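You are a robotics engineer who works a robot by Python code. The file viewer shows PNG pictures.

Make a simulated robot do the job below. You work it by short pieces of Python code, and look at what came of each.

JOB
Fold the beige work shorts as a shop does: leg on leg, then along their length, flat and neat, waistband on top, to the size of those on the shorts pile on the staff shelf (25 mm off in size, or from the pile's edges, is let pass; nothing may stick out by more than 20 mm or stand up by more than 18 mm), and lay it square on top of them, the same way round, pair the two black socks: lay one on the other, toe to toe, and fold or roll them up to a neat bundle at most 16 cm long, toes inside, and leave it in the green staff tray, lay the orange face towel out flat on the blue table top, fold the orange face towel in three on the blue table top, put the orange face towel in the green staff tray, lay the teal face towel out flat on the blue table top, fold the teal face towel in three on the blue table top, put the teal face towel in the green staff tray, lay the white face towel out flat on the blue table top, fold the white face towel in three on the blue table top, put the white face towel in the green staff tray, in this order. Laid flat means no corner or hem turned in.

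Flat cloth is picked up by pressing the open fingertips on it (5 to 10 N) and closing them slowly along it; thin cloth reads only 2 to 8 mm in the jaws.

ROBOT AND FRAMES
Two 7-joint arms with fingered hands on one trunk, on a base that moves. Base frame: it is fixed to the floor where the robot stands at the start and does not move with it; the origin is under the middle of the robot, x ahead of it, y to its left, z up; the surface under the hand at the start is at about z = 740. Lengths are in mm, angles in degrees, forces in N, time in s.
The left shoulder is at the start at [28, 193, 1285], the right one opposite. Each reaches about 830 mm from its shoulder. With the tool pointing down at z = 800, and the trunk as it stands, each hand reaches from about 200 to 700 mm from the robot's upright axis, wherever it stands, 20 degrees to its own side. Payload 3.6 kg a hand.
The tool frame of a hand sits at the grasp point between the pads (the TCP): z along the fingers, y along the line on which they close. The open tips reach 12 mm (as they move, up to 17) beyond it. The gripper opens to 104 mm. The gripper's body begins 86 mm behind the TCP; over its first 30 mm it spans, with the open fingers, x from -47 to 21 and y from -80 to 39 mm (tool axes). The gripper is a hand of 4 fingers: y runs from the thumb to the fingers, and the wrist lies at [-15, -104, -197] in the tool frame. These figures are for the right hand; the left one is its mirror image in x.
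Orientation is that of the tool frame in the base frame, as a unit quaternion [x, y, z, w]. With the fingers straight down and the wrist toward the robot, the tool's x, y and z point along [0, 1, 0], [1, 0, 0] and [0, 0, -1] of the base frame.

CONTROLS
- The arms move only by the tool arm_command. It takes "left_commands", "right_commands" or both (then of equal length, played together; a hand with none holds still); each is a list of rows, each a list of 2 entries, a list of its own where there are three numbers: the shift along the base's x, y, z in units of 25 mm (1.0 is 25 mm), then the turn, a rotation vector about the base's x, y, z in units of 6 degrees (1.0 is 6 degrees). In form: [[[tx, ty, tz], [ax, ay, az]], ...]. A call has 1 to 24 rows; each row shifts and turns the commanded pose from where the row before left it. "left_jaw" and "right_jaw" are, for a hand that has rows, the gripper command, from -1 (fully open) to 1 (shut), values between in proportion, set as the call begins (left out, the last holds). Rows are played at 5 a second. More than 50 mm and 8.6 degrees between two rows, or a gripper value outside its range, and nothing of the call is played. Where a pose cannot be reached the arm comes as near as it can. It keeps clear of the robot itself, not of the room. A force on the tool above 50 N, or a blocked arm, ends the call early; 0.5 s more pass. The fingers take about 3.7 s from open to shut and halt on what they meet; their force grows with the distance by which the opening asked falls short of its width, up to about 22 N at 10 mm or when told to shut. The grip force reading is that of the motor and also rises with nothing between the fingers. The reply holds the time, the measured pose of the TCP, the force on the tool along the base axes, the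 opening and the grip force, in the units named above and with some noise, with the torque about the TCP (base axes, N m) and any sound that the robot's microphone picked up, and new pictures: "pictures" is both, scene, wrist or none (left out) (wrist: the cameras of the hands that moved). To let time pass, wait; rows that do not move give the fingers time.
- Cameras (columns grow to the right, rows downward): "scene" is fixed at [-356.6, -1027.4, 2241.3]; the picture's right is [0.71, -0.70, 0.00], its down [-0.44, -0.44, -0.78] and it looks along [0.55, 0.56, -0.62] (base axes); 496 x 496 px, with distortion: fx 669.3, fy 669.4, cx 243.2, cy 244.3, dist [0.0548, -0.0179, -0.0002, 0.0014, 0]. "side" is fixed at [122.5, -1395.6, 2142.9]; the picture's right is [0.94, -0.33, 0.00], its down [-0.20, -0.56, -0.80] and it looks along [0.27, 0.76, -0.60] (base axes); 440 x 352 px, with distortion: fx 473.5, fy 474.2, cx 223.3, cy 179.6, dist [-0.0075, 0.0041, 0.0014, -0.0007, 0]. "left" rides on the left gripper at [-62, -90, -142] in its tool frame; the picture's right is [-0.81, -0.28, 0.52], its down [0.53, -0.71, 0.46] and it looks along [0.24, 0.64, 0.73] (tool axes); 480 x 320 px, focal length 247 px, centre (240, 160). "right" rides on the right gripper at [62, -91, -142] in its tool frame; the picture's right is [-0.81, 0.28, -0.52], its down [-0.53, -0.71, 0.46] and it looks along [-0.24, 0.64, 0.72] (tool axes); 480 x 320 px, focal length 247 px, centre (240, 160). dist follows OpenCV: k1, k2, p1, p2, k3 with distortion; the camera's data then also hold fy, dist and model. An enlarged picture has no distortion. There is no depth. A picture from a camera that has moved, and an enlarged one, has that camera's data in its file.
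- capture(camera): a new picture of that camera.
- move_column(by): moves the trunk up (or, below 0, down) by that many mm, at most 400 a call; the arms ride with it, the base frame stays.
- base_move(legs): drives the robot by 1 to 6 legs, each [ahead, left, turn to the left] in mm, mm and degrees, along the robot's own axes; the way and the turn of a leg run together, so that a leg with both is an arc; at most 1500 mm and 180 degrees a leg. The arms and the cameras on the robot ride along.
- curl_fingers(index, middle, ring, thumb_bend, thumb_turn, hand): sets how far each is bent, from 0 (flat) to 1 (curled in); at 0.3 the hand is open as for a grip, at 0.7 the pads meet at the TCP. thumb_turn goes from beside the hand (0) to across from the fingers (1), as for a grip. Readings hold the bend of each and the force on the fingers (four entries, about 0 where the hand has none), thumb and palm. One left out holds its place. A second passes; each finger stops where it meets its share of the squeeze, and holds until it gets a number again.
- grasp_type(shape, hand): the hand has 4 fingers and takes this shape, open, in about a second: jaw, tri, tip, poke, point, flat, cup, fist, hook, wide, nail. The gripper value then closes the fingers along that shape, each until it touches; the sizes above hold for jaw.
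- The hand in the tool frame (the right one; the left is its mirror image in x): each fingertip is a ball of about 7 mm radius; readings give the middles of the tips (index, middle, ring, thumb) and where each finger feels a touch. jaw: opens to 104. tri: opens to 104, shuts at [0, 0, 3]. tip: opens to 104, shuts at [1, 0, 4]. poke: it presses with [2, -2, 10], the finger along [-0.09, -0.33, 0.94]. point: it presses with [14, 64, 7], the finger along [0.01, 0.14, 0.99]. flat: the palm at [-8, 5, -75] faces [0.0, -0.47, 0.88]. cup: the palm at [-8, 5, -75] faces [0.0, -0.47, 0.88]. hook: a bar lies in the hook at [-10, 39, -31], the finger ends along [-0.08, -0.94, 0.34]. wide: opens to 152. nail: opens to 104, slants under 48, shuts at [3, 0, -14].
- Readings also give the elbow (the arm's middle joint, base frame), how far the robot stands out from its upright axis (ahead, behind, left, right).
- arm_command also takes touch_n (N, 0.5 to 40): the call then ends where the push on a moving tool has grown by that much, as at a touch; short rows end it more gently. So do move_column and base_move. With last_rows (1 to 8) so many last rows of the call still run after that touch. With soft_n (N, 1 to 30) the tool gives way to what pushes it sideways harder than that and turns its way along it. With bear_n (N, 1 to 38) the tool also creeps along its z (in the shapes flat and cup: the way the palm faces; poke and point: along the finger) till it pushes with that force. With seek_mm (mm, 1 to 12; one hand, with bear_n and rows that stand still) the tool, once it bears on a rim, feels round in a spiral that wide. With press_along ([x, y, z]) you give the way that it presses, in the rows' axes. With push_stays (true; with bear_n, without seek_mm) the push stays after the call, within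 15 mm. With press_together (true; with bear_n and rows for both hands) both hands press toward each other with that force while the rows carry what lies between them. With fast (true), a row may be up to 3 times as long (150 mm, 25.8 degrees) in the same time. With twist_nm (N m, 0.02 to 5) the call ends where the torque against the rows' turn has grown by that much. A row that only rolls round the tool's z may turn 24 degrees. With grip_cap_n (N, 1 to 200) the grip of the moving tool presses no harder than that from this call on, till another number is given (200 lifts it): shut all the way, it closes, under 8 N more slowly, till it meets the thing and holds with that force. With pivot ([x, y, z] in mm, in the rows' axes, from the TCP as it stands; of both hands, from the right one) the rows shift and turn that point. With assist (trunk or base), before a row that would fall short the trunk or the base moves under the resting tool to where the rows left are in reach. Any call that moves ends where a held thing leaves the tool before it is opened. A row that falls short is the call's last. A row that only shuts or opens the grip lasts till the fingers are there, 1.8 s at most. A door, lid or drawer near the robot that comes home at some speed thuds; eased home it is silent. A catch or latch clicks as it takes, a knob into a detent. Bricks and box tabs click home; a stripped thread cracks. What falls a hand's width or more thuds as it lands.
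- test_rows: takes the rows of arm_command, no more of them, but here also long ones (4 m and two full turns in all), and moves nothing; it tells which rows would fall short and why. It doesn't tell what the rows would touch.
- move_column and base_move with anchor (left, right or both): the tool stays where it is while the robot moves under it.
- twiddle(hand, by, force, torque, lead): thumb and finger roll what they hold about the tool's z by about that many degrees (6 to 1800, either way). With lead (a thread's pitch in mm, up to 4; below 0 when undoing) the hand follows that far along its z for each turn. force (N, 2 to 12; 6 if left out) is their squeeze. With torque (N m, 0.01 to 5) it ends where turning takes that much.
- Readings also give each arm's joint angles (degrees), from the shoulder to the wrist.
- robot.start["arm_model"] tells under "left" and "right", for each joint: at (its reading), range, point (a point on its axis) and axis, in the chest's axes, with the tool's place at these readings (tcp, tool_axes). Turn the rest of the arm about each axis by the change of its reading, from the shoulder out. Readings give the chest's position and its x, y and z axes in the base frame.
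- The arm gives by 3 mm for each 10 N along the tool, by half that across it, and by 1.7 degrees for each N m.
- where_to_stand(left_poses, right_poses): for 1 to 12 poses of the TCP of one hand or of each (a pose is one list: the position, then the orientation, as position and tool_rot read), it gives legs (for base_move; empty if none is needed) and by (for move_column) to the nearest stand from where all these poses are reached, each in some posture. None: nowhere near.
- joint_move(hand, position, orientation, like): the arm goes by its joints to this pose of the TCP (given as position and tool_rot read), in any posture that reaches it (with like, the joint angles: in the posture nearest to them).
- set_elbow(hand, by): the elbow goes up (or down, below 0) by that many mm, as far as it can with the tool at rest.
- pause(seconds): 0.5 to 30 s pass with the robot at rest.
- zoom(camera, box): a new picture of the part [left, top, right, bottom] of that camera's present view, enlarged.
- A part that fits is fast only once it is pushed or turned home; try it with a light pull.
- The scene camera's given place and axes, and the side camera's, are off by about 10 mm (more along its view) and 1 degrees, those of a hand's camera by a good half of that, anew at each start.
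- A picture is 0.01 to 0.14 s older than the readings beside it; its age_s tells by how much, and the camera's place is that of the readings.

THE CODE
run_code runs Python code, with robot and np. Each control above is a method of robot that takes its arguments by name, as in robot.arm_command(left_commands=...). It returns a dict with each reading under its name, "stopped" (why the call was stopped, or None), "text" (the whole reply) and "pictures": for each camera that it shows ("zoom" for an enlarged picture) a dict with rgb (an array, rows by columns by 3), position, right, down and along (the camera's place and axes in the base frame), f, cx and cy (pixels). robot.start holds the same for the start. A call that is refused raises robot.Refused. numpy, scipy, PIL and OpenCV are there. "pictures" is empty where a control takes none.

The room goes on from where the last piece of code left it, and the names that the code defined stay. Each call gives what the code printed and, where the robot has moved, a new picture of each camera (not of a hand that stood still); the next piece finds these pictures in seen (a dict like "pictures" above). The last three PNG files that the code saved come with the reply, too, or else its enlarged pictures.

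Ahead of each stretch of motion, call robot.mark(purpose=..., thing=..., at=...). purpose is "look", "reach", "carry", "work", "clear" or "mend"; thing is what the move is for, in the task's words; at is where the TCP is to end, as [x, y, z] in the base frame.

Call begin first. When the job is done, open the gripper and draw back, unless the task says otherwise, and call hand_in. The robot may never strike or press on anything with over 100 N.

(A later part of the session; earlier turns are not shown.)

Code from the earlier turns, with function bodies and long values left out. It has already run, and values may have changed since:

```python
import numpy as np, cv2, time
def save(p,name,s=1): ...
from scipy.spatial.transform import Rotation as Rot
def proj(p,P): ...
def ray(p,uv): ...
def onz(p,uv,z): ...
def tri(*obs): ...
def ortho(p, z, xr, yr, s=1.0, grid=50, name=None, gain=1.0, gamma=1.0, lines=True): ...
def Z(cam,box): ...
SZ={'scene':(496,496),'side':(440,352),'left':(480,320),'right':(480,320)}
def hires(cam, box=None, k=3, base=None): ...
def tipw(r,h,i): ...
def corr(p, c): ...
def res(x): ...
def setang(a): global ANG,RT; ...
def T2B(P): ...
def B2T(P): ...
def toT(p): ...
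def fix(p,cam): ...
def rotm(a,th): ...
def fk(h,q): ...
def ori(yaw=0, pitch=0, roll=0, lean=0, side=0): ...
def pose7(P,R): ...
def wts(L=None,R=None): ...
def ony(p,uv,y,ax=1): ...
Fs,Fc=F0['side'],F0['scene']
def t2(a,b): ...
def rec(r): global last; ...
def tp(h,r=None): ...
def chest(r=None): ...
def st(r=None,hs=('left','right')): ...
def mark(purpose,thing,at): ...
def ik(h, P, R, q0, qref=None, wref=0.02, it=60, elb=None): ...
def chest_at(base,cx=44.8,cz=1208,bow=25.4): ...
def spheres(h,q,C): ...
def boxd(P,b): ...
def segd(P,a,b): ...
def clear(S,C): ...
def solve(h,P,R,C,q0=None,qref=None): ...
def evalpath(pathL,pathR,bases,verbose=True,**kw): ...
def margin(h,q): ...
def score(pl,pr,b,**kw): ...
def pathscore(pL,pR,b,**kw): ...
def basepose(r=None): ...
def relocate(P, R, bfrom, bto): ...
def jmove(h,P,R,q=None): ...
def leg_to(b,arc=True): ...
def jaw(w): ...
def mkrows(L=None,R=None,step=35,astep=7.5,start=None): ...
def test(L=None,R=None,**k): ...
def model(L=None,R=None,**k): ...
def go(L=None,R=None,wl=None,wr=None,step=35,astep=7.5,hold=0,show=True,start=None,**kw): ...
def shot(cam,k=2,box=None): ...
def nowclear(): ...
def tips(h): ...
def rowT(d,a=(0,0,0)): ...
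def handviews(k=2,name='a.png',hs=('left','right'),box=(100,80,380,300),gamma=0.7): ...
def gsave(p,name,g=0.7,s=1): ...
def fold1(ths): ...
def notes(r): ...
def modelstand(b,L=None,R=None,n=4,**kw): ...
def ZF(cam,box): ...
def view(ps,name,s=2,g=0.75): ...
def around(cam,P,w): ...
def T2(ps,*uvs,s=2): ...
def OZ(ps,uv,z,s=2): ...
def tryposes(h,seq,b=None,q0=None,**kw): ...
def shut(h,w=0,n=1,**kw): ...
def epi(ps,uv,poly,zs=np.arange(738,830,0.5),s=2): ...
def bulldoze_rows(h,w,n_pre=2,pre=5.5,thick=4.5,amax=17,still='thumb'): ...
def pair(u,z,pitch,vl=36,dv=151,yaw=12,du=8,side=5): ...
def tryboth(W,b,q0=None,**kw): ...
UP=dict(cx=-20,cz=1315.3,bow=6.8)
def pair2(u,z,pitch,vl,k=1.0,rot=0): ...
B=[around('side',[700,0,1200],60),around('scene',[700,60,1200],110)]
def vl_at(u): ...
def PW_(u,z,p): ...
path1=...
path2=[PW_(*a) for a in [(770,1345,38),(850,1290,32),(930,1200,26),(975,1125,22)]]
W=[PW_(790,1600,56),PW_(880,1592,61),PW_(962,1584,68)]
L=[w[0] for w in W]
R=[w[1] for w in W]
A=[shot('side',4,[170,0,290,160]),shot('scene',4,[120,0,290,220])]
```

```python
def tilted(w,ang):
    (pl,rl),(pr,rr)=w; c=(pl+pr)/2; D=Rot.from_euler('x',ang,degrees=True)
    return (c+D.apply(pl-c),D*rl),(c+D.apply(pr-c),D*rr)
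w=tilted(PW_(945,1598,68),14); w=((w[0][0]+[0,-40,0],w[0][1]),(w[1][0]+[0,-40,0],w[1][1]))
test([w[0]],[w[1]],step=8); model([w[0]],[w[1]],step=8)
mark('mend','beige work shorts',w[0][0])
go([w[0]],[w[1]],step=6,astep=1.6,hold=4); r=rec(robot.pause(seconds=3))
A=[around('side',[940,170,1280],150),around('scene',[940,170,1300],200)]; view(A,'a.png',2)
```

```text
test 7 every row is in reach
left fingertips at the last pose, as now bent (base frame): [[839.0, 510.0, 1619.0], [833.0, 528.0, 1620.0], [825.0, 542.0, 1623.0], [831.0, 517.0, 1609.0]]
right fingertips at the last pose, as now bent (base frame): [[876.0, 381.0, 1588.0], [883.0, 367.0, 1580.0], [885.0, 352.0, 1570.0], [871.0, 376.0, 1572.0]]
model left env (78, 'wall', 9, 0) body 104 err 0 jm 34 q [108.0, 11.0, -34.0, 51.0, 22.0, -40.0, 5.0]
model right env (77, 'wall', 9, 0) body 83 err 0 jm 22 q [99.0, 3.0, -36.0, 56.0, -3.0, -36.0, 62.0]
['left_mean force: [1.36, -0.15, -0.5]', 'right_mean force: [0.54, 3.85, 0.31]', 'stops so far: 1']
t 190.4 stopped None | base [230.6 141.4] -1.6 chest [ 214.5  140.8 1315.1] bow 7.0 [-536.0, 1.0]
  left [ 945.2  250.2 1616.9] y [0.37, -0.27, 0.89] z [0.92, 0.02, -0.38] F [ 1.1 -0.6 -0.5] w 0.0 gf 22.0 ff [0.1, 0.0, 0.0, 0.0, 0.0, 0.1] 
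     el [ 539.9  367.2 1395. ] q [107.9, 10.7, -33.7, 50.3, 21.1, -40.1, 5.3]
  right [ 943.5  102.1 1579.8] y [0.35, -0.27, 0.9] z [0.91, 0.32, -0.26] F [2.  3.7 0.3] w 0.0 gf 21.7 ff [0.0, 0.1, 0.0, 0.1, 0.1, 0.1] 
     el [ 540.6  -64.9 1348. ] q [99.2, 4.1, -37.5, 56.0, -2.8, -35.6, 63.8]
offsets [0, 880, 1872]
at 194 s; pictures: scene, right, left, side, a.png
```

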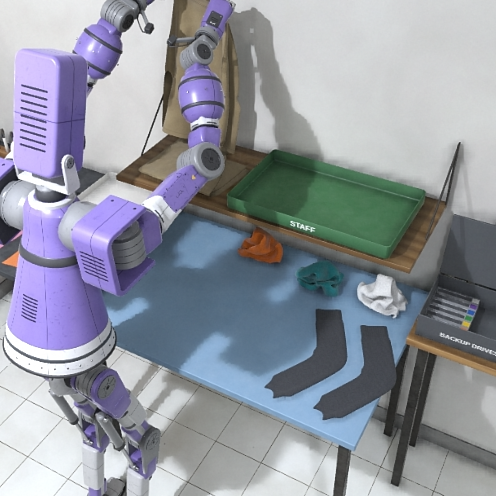

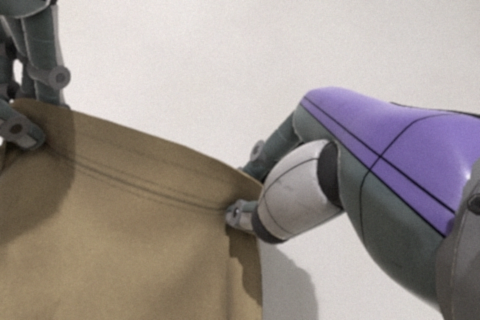

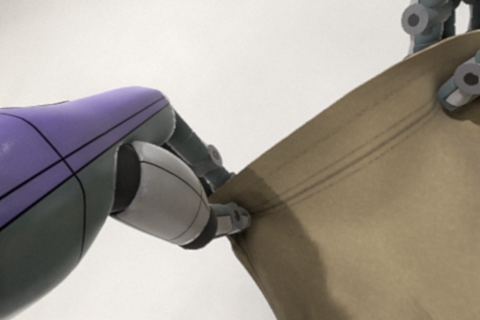

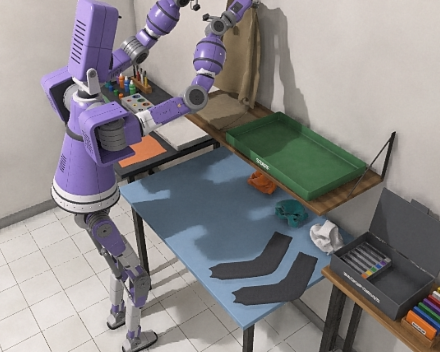

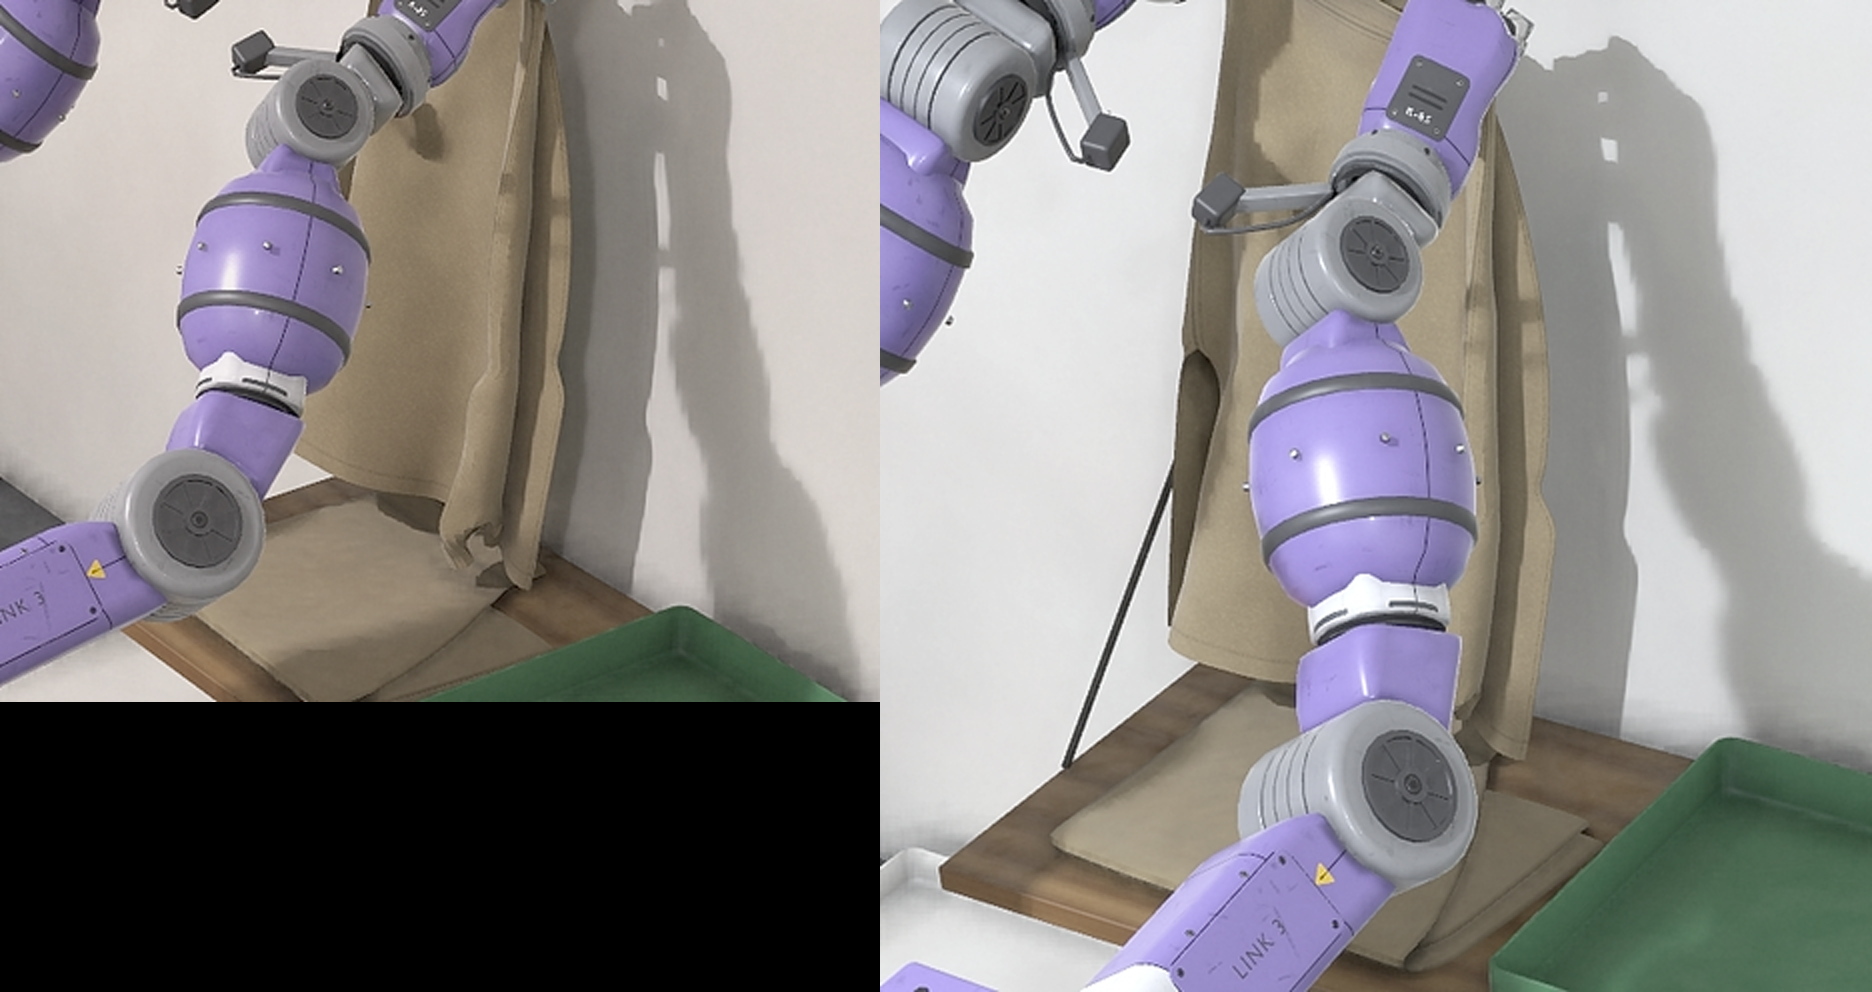

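```python
def shiftw(w,d): return tuple((p+np.array(d,float),R) for p,R in w)
w1=shiftw(tilted(pair2(850,1598,62,255,1,-3.3),14),[0,0,0]); w2=tilted(pair2(730,1598,56,225,1,-3.3),14)
L=[w1[0],w2[0]];R=[w1[1],w2[1]]
test(L,R,step=22)
mark('mend','beige work shorts',[330,90,930])
go(L,R,step=22,show=False)
r=rec(robot.base_move(legs=[leg_to([-200,15,0])])); print(notes(r)); st()
```

```text
test 10 every row is in reach
left fingertips at the last pose, as now bent (base frame): [[642.0, 421.0, 1618.0], [635.0, 439.0, 1620.0], [627.0, 453.0, 1624.0], [631.0, 426.0, 1609.0]]
right fingertips at the last pose, as now bent (base frame): [[678.0, 293.0, 1586.0], [686.0, 280.0, 1578.0], [687.0, 263.0, 1570.0], [672.0, 287.0, 1572.0]]
['stops so far: 1']
['stops so far: 1']
t 199.9 stopped None | base [-190.8    8.9] 0.6 chest [-212.    10.  1315.3] bow 6.8 [-536.0, 0.0]
  left [ 299.9  110.1 1616.9] y [0.56, -0.24, 0.79] z [0.83, 0.1, -0.55] F [ 1.2 -0.5 -0.2] w 0.0 gf 21.5 ff [0.0, 0.1, 0.2, 0.0, 0.0, 0.0] 
     el [  96.3  284.3 1401. ] q [109.1, 17.3, -32.5, 98.1, 24.1, -94.7, 19.4]
  right [ 304.1  -36.8 1580.2] y [0.54, -0.18, 0.82] z [0.8, 0.41, -0.44] F [1.5 2.6 0.2] w 0.0 gf 21.9 ff [0.0, 0.0, 0.0, 0.0, 0.1, 0.0] 
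     el [ 109.6 -270.9 1336. ] q [96.4, 19.9, -31.2, 109.7, 21.9, -85.0, 58.0]
at 201 s; pictures: scene, right, left, side
```

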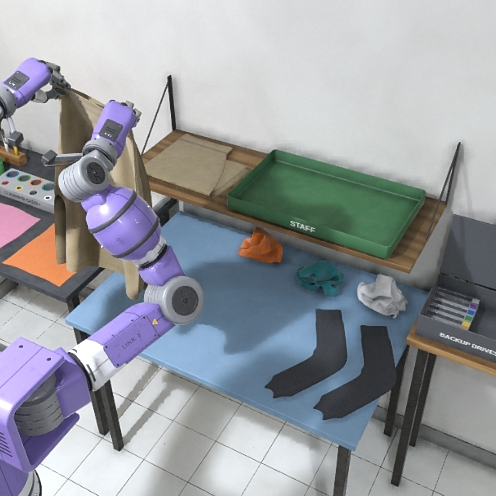

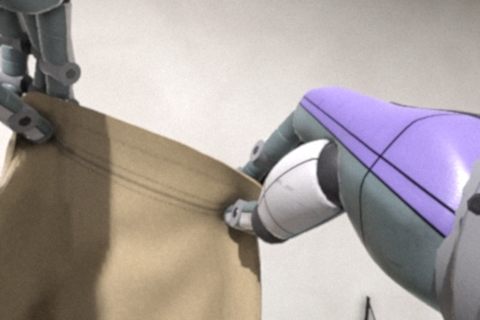

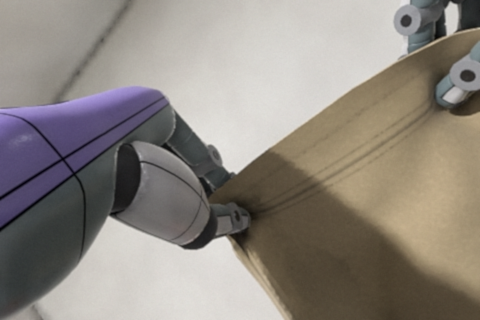

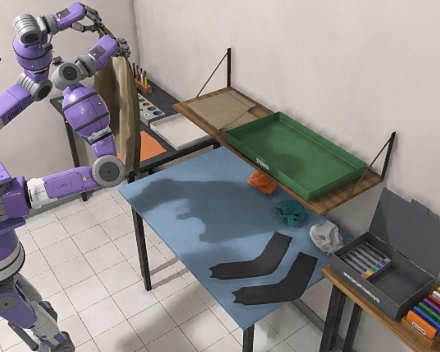

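```python
def hold2(u,z,pitch,vl,tilt,rot):
    w=tilted(pair2(u,z,pitch,vl,0.5,0),tilt); (pl,rl),(pr,rr)=w; c=(pl+pr)/2; D=Rot.from_euler('z',rot,degrees=True)
    return (c+D.apply(pl-c),D*rl),(c+D.apply(pr-c),D*rr)
W=[hold2(298,1450,46,100,14,-3),hold2(298,1300,36,95,14,-3),hold2(298,1150,30,95,14,-3),hold2(315,1070,30,95,12,-7),hold2(335,1000,32,95,10,-11)]
L=[w[0] for w in W];R=[w[1] for w in W]
test(L,R,step=28)
go(L,R,step=26)
r=rec(robot.move_column(by=-104)); print(notes(r)); st()
A=[around('side',[330,40,720],170),around('scene',[330,40,720],220)]; view(A,'a.png',2)
```

```text
test 22 every row is in reach
left fingertips at the last pose, as now bent (base frame): [[316.0, 186.0, 1011.0], [312.0, 204.0, 1013.0], [308.0, 219.0, 1017.0], [303.0, 191.0, 1006.0]]
right fingertips at the last pose, as now bent (base frame): [[336.0, 53.0, 988.0], [341.0, 37.0, 983.0], [340.0, 19.0, 979.0], [325.0, 44.0, 979.0]]
['stops so far: 1']
t 210.2 stopped None | base [-191.     8.8] 0.6 chest [-210.9   10.4 1315.1] bow 6.9 [-536.0, 0.0]
  left [ 349.    93.5 1011.9] y [0.79, -0.33, 0.51] z [0.52, -0.05, -0.85] F [ 0.6 -0.9 -0.6] w 0.0 gf 21.8 ff [0.0, 0.0, 0.0, 0.0, 0.0, 0.1] 
     el [ -32.7  358.2 1092. ] q [39.2, 33.4, -49.0, 106.1, 0.2, -47.8, 40.9]
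  right [329.2 -54.5 985.9] y [0.82, -0.11, 0.57] z [0.58, 0.26, -0.77] F [ 1.1  2.2 -0.4] w 0.0 gf 22.4 ff [0.1, 0.0, 0.0, 0.0, 0.0, 0.0] 
     el [ -78.7 -305.3 1047. ] q [24.9, 27.0, -42.2, 106.7, -22.7, -46.0, 73.8]
['stops so far: 1']
t 212.5 stopped None | base [-191.     8.8] 0.6 chest [-149.2   10.9 1209.6] bow 25.3 [-432.0, 104.0]
  left [350.   93.7 909.7] y [0.79, -0.34, 0.51] z [0.53, -0.05, -0.85] F [ 0.3 -1.8 -0.7] w 0.0 gf 21.5 ff [0.0, 0.0, 0.0, 0.0, 0.0, 0.0] 
     el [-49.5 310.  918. ] q [36.9, 22.3, -28.1, 119.8, 0.5, -53.8, 17.9]
  right [328.6 -54.5 883.5] y [0.82, -0.11, 0.56] z [0.57, 0.26, -0.78] F [1.4 3.  0. ] w 0.0 gf 22.1 ff [0.0, 0.1, 0.0, 0.0, 0.1, 0.0] 
     el [-126.3 -211.3  889. ] q [20.8, 7.2, -18.9, 119.5, -14.4, -41.4, 36.2]
offsets [0, 880, 1872]
at 216 s; pictures: scene, right, left, side, a.png
```

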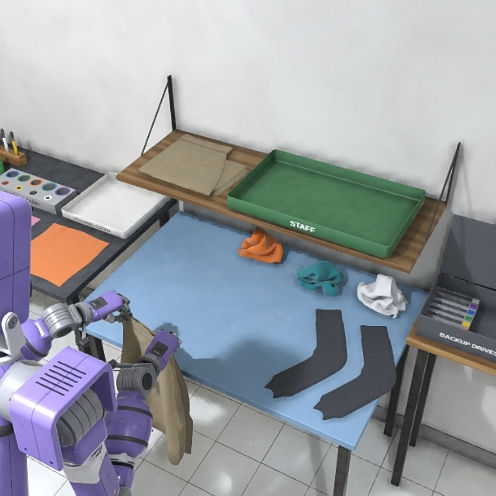

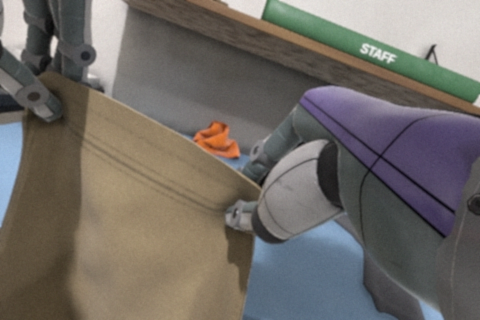

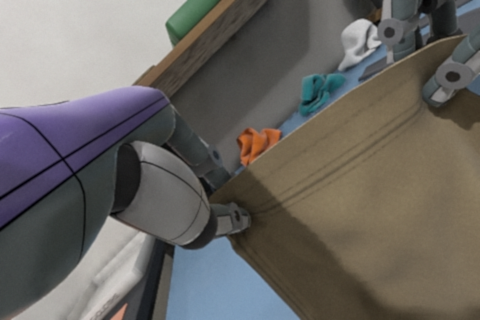

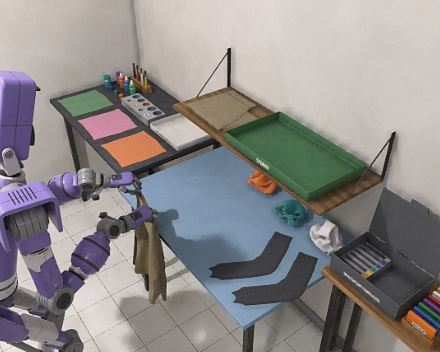

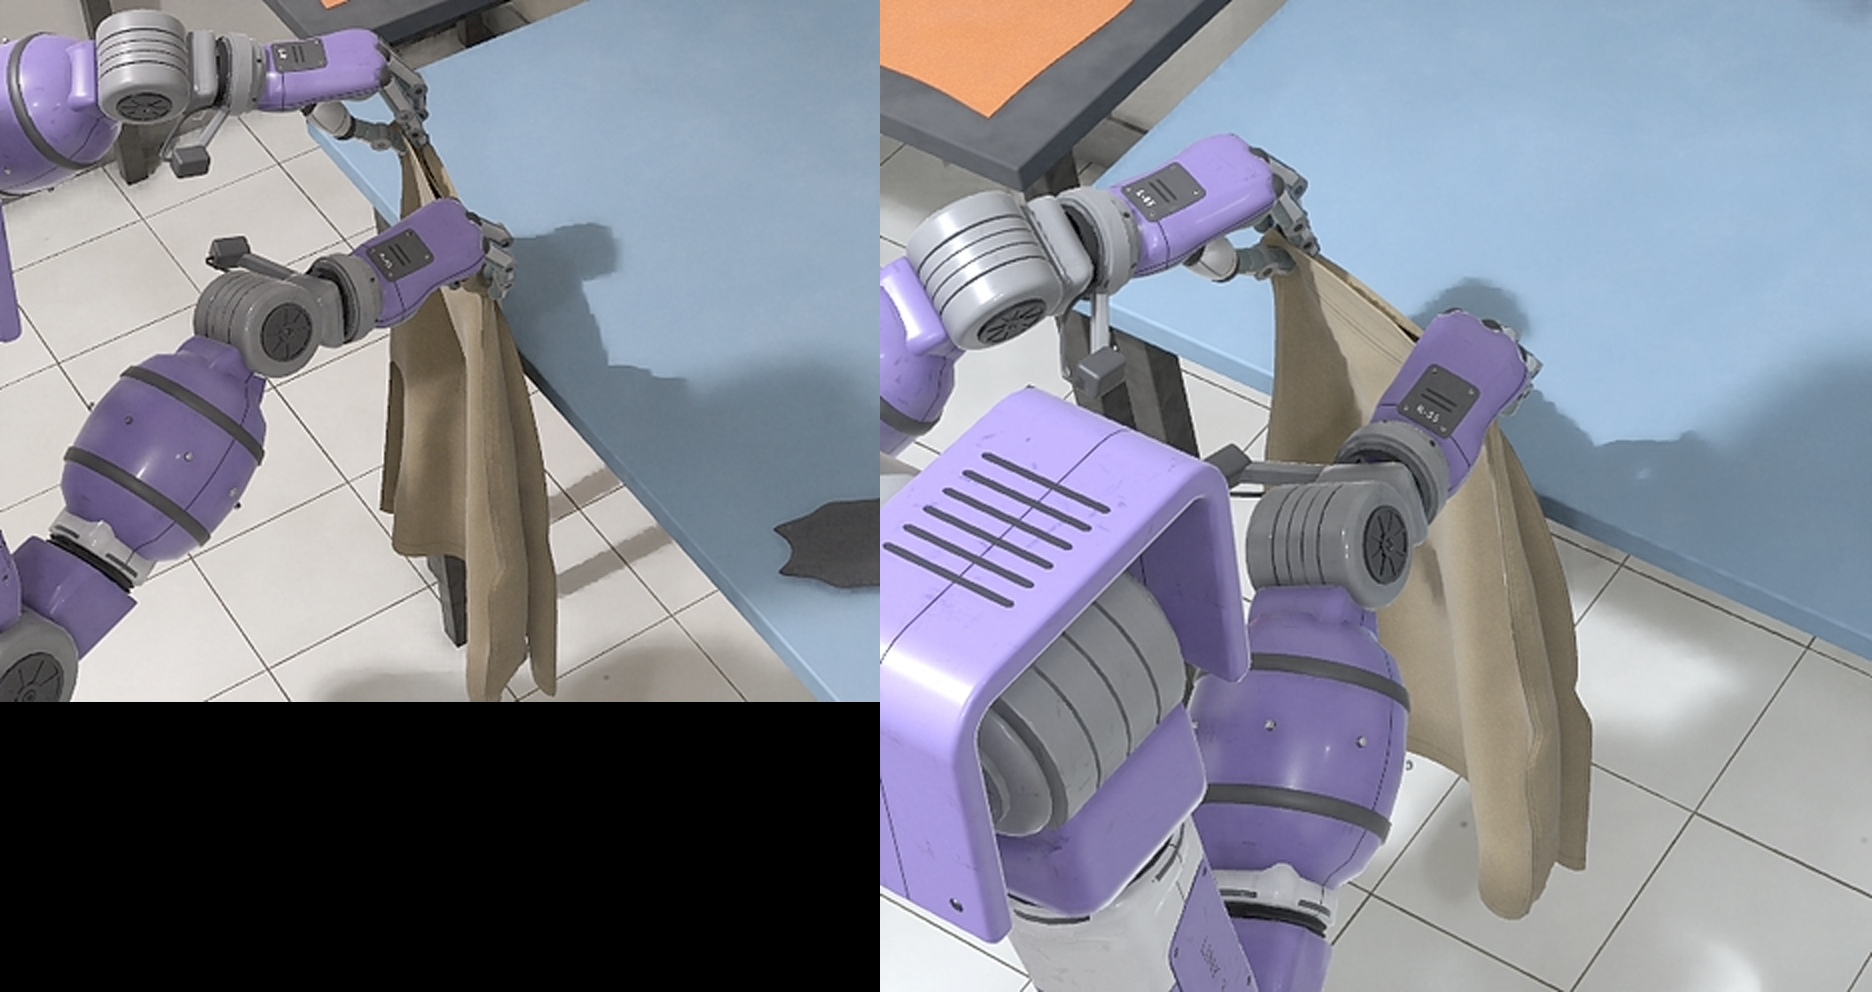

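```python
mark('mend','beige work shorts',[730,94,905])
r=rec(robot.base_move(legs=[leg_to([185,8,0.6])])); print(notes(r)); st(); nowclear()
A=[around('side',[520,0,760],150),around('scene',[520,0,760],190)]; view(A,'a.png',2)
```

```text
['stops so far: 1']
t 219.2 stopped None | base [174.6   6. ] 0.2 chest [ 219.6    9.4 1209.6] bow 25.3 [-432.0, 104.0]
  left [719.   90.4 908.1] y [0.79, -0.34, 0.51] z [0.53, -0.05, -0.85] F [ 0.1 -1.1 -0.3] w 0.0 gf 22.1 ff [0.1, 0.1, 0.0, 0.0, 0.0, 0.0] 
     el [319.  308.2 918. ] q [36.8, 22.2, -28.2, 119.6, 0.3, -53.7, 18.0]
  right [697.6 -57.4 882.2] y [0.82, -0.11, 0.56] z [0.57, 0.26, -0.78] F [1.1 2.9 0.5] w 0.0 gf 21.9 ff [0.0, 0.1, 0.0, 0.1, 0.1, 0.0] 
     el [ 241.3 -212.9  889. ] q [20.7, 7.2, -18.9, 119.2, -14.7, -41.0, 36.3]
  clear left (('shelf', 7, 64), 142)
  clear right (('shelf', 7, 115), 60)
offsets [0, 880, 1872]
at 221 s; pictures: scene, right, left, side, a.png
```

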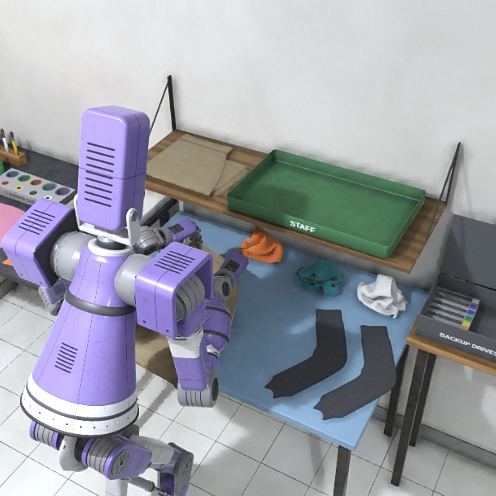

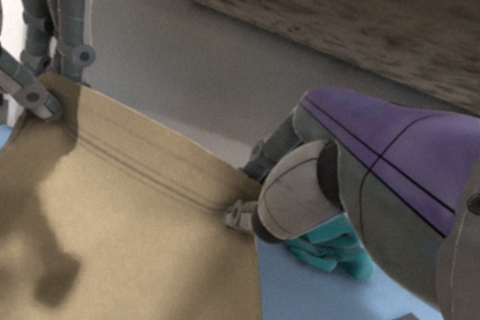

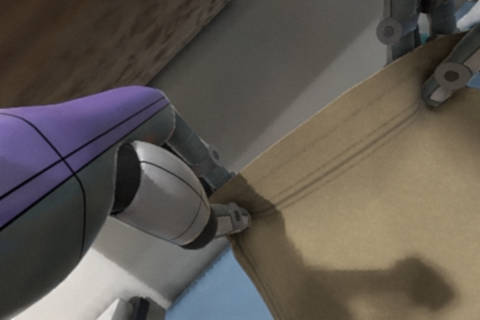

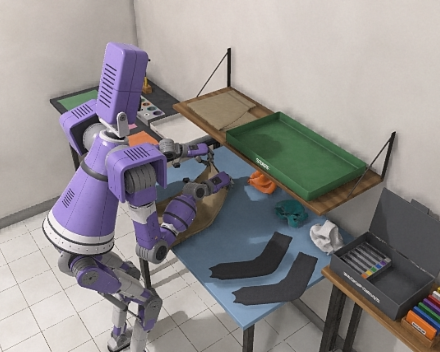

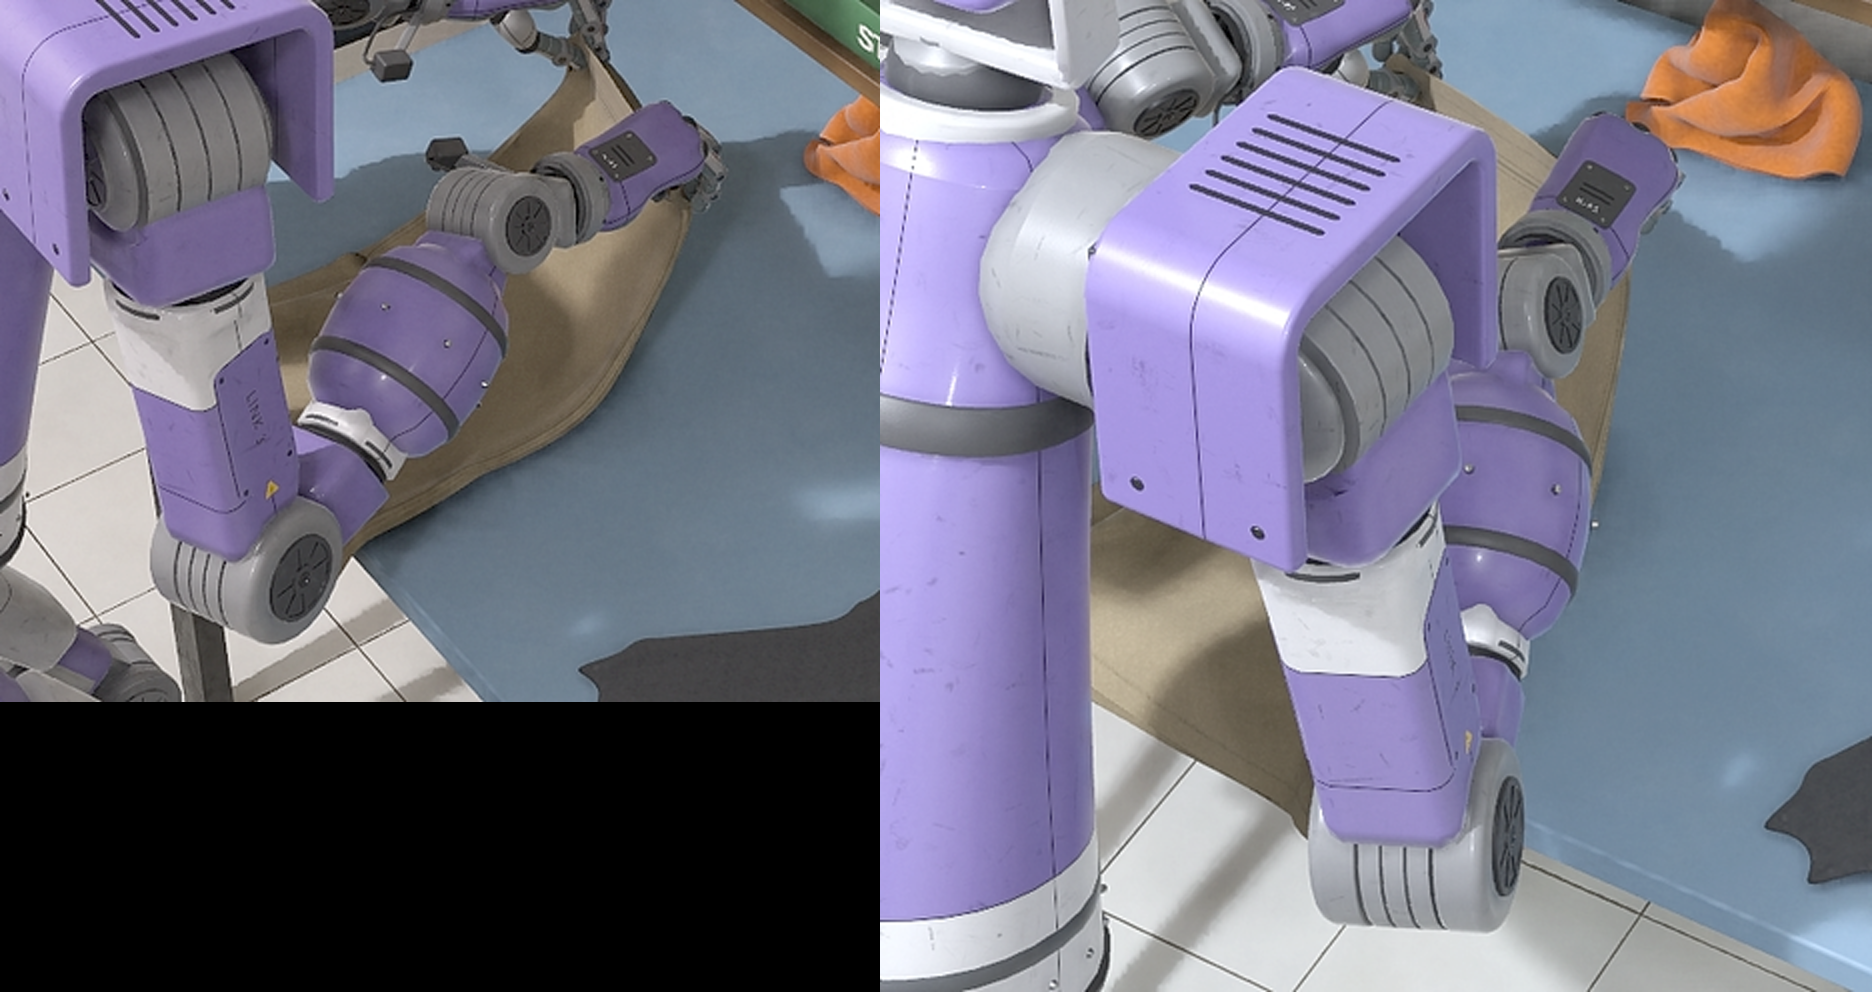

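```python
W=[hold2(765,840,24,93,6,-13),hold2(800,790,10,93,2,-14),hold2(812,760,-2,93,0,-14)]
L=[w[0] for w in W];R=[w[1] for w in W]; print(L[-1][0],R[-1][0])
test(L,R,step=18);model(L,R,step=18)
```

```text
[830.5  91.6 760. ] [800.5 -57.6 760. ]
test 11 every row is in reach
left fingertips at the last pose, as now bent (base frame): [[774.0, 324.0, 755.0], [771.0, 342.0, 756.0], [769.0, 358.0, 759.0], [760.0, 329.0, 757.0]]
right fingertips at the last pose, as now bent (base frame): [[787.0, 188.0, 756.0], [790.0, 172.0, 754.0], [790.0, 153.0, 757.0], [774.0, 177.0, 757.0]]
model left env (23, 'table', 9, 10) body 147 err 0 jm 28 q [70.0, 9.0, -36.0, 51.0, 33.0, -52.0, -1.0]
model right env (22, 'table', 9, 10) body 68 err 0 jm 26 q [56.0, 3.0, -23.0, 69.0, 6.0, -61.0, 24.0]
at 221 s; pictures: scene, side
```

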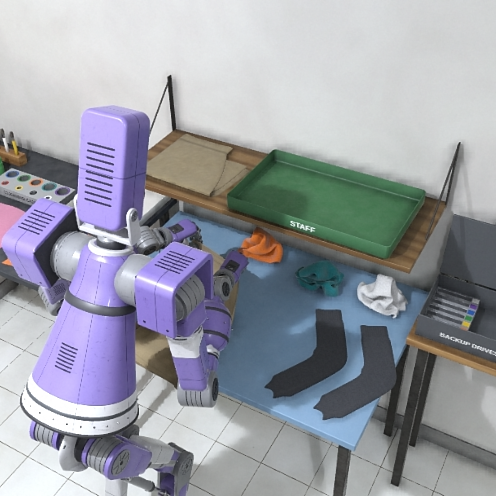

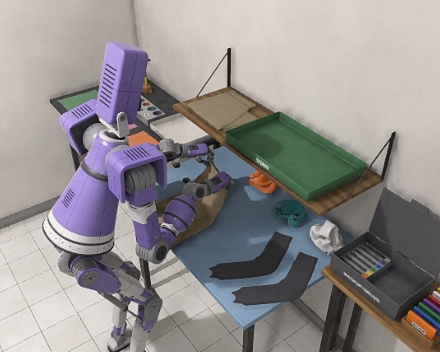

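```python
go(L,R,step=18,show=False); nowclear()
mark('clear','beige work shorts',[620,260,880])
w=shiftw(W[-1],[24,-6,1])
go([w[0]],[w[1]],wl=50,wr=50,step=2.8,show=False)
L=[([852,88,800],ori(-22,pitch=6)),([790,140,850],ori(-35,pitch=22)),([640,250,890],ori(-70,pitch=10))]
R=[([822,-62,800],ori(0,pitch=6,side=6)),([750,-130,850],ori(18,pitch=22,side=4)),([590,-230,880],ori(50,pitch=10))]
model(L,R,step=30)
go(L,R,step=30); nowclear()
```

```text
['stops so far: 1']
  clear left (('shelf', 4, 41), 147)
  clear right (('shelf', 5, 59), 161)
['stops so far: 1']
model left env (24, 'shelf', 5, 2) body 147 err 0 jm 32 q [48.0, 57.0, -23.0, 99.0, 98.0, -68.0, -56.0]
model right env (34, 'shelf', 5, 1) body 160 err 0 jm 24 q [41.0, 82.0, -40.0, 120.0, 90.0, -29.0, -26.0]
['stops so far: 1']
t 228.7 stopped None | base [175.   6.] 0.2 chest [ 220.     9.3 1209.5] bow 25.3 [-432.0, 104.0]
  left [639.8 249.6 890.5] y [0.34, -0.93, 0.17] z [0.06, -0.16, -0.99] F [0.2 0.1 0.4] w 49.6 gf 0.1 ff [0.0, 0.0, 0.1, 0.0, 0.1, 0.0] 
     el [ 328.6  459.  1048. ] q [48.3, 57.4, -24.2, 99.0, 98.3, -67.2, -55.5]
  right [ 589.9 -229.6  879.2] y [0.63, 0.75, 0.18] z [0.12, 0.13, -0.98] F [-0.1  0.1  0.1] w 50.2 gf 0.0 ff [0.1, 0.0, 0.0, 0.0, 0.1, 0.0] 
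     el [ 280.2 -489.3 1150. ] q [42.8, 82.4, -42.5, 120.6, 89.5, -27.6, -25.6]
  clear left (('shelf', 5, 47), 203)
  clear right (('shelf', 7, 123), 193)
at 229 s; pictures: scene, right, left, side
```

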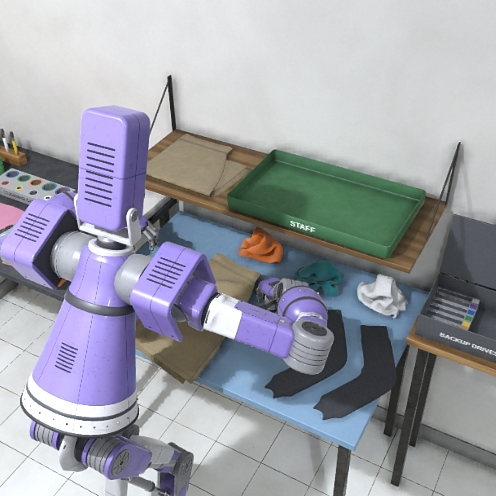

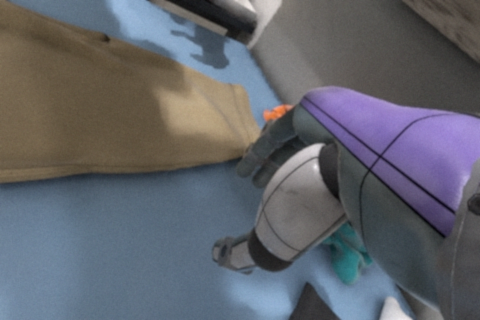

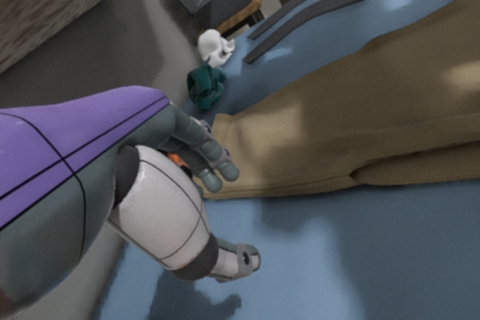

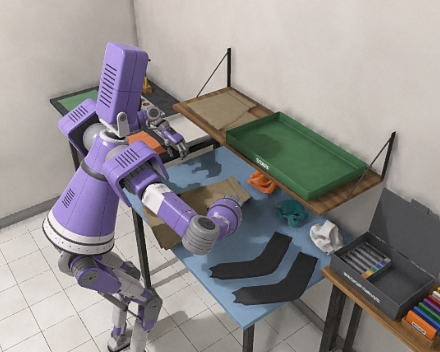

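```python
def notes(r): return [l for l in r['text'].split('\n') if l.split(':')[0] not in robot.start and 'joints allow' not in l and 'stops so far' not in l and 'mean force' not in l]
def maps(xr,yr,z=745,s=1.5,cams=('left','right'),name='a.png',gamma=0.7,k=2):
    out={};ims=[]
    for c in cams:
        if c in ('left','right'): p=shot(c,k)
        else:
            p0=fix(robot.capture(camera=c)['pictures'][c],c); uv=proj(p0,[[x,y,z] for x in xr for y in yr]); W,H=SZ[c]
            p=shot(c,max(k,4),[max(uv[:,0].min(),0),max(uv[:,1].min(),0),min(uv[:,0].max(),W),min(uv[:,1].max(),H)])
        out[c]=p; ims.append(ortho(p,z,xr,yr,s,grid=25,gamma=gamma))
    save(np.hstack(ims),name); return out
M=maps((320,920),(-170,290)); M2=maps((320,920),(-170,290),cams=('side','scene'),name='b.png')
view([M['left'],M['right']],'c.png',1)
```

```text
offsets [0, 960, 1920]
at 229 s; pictures: a.png, b.png, c.png
```

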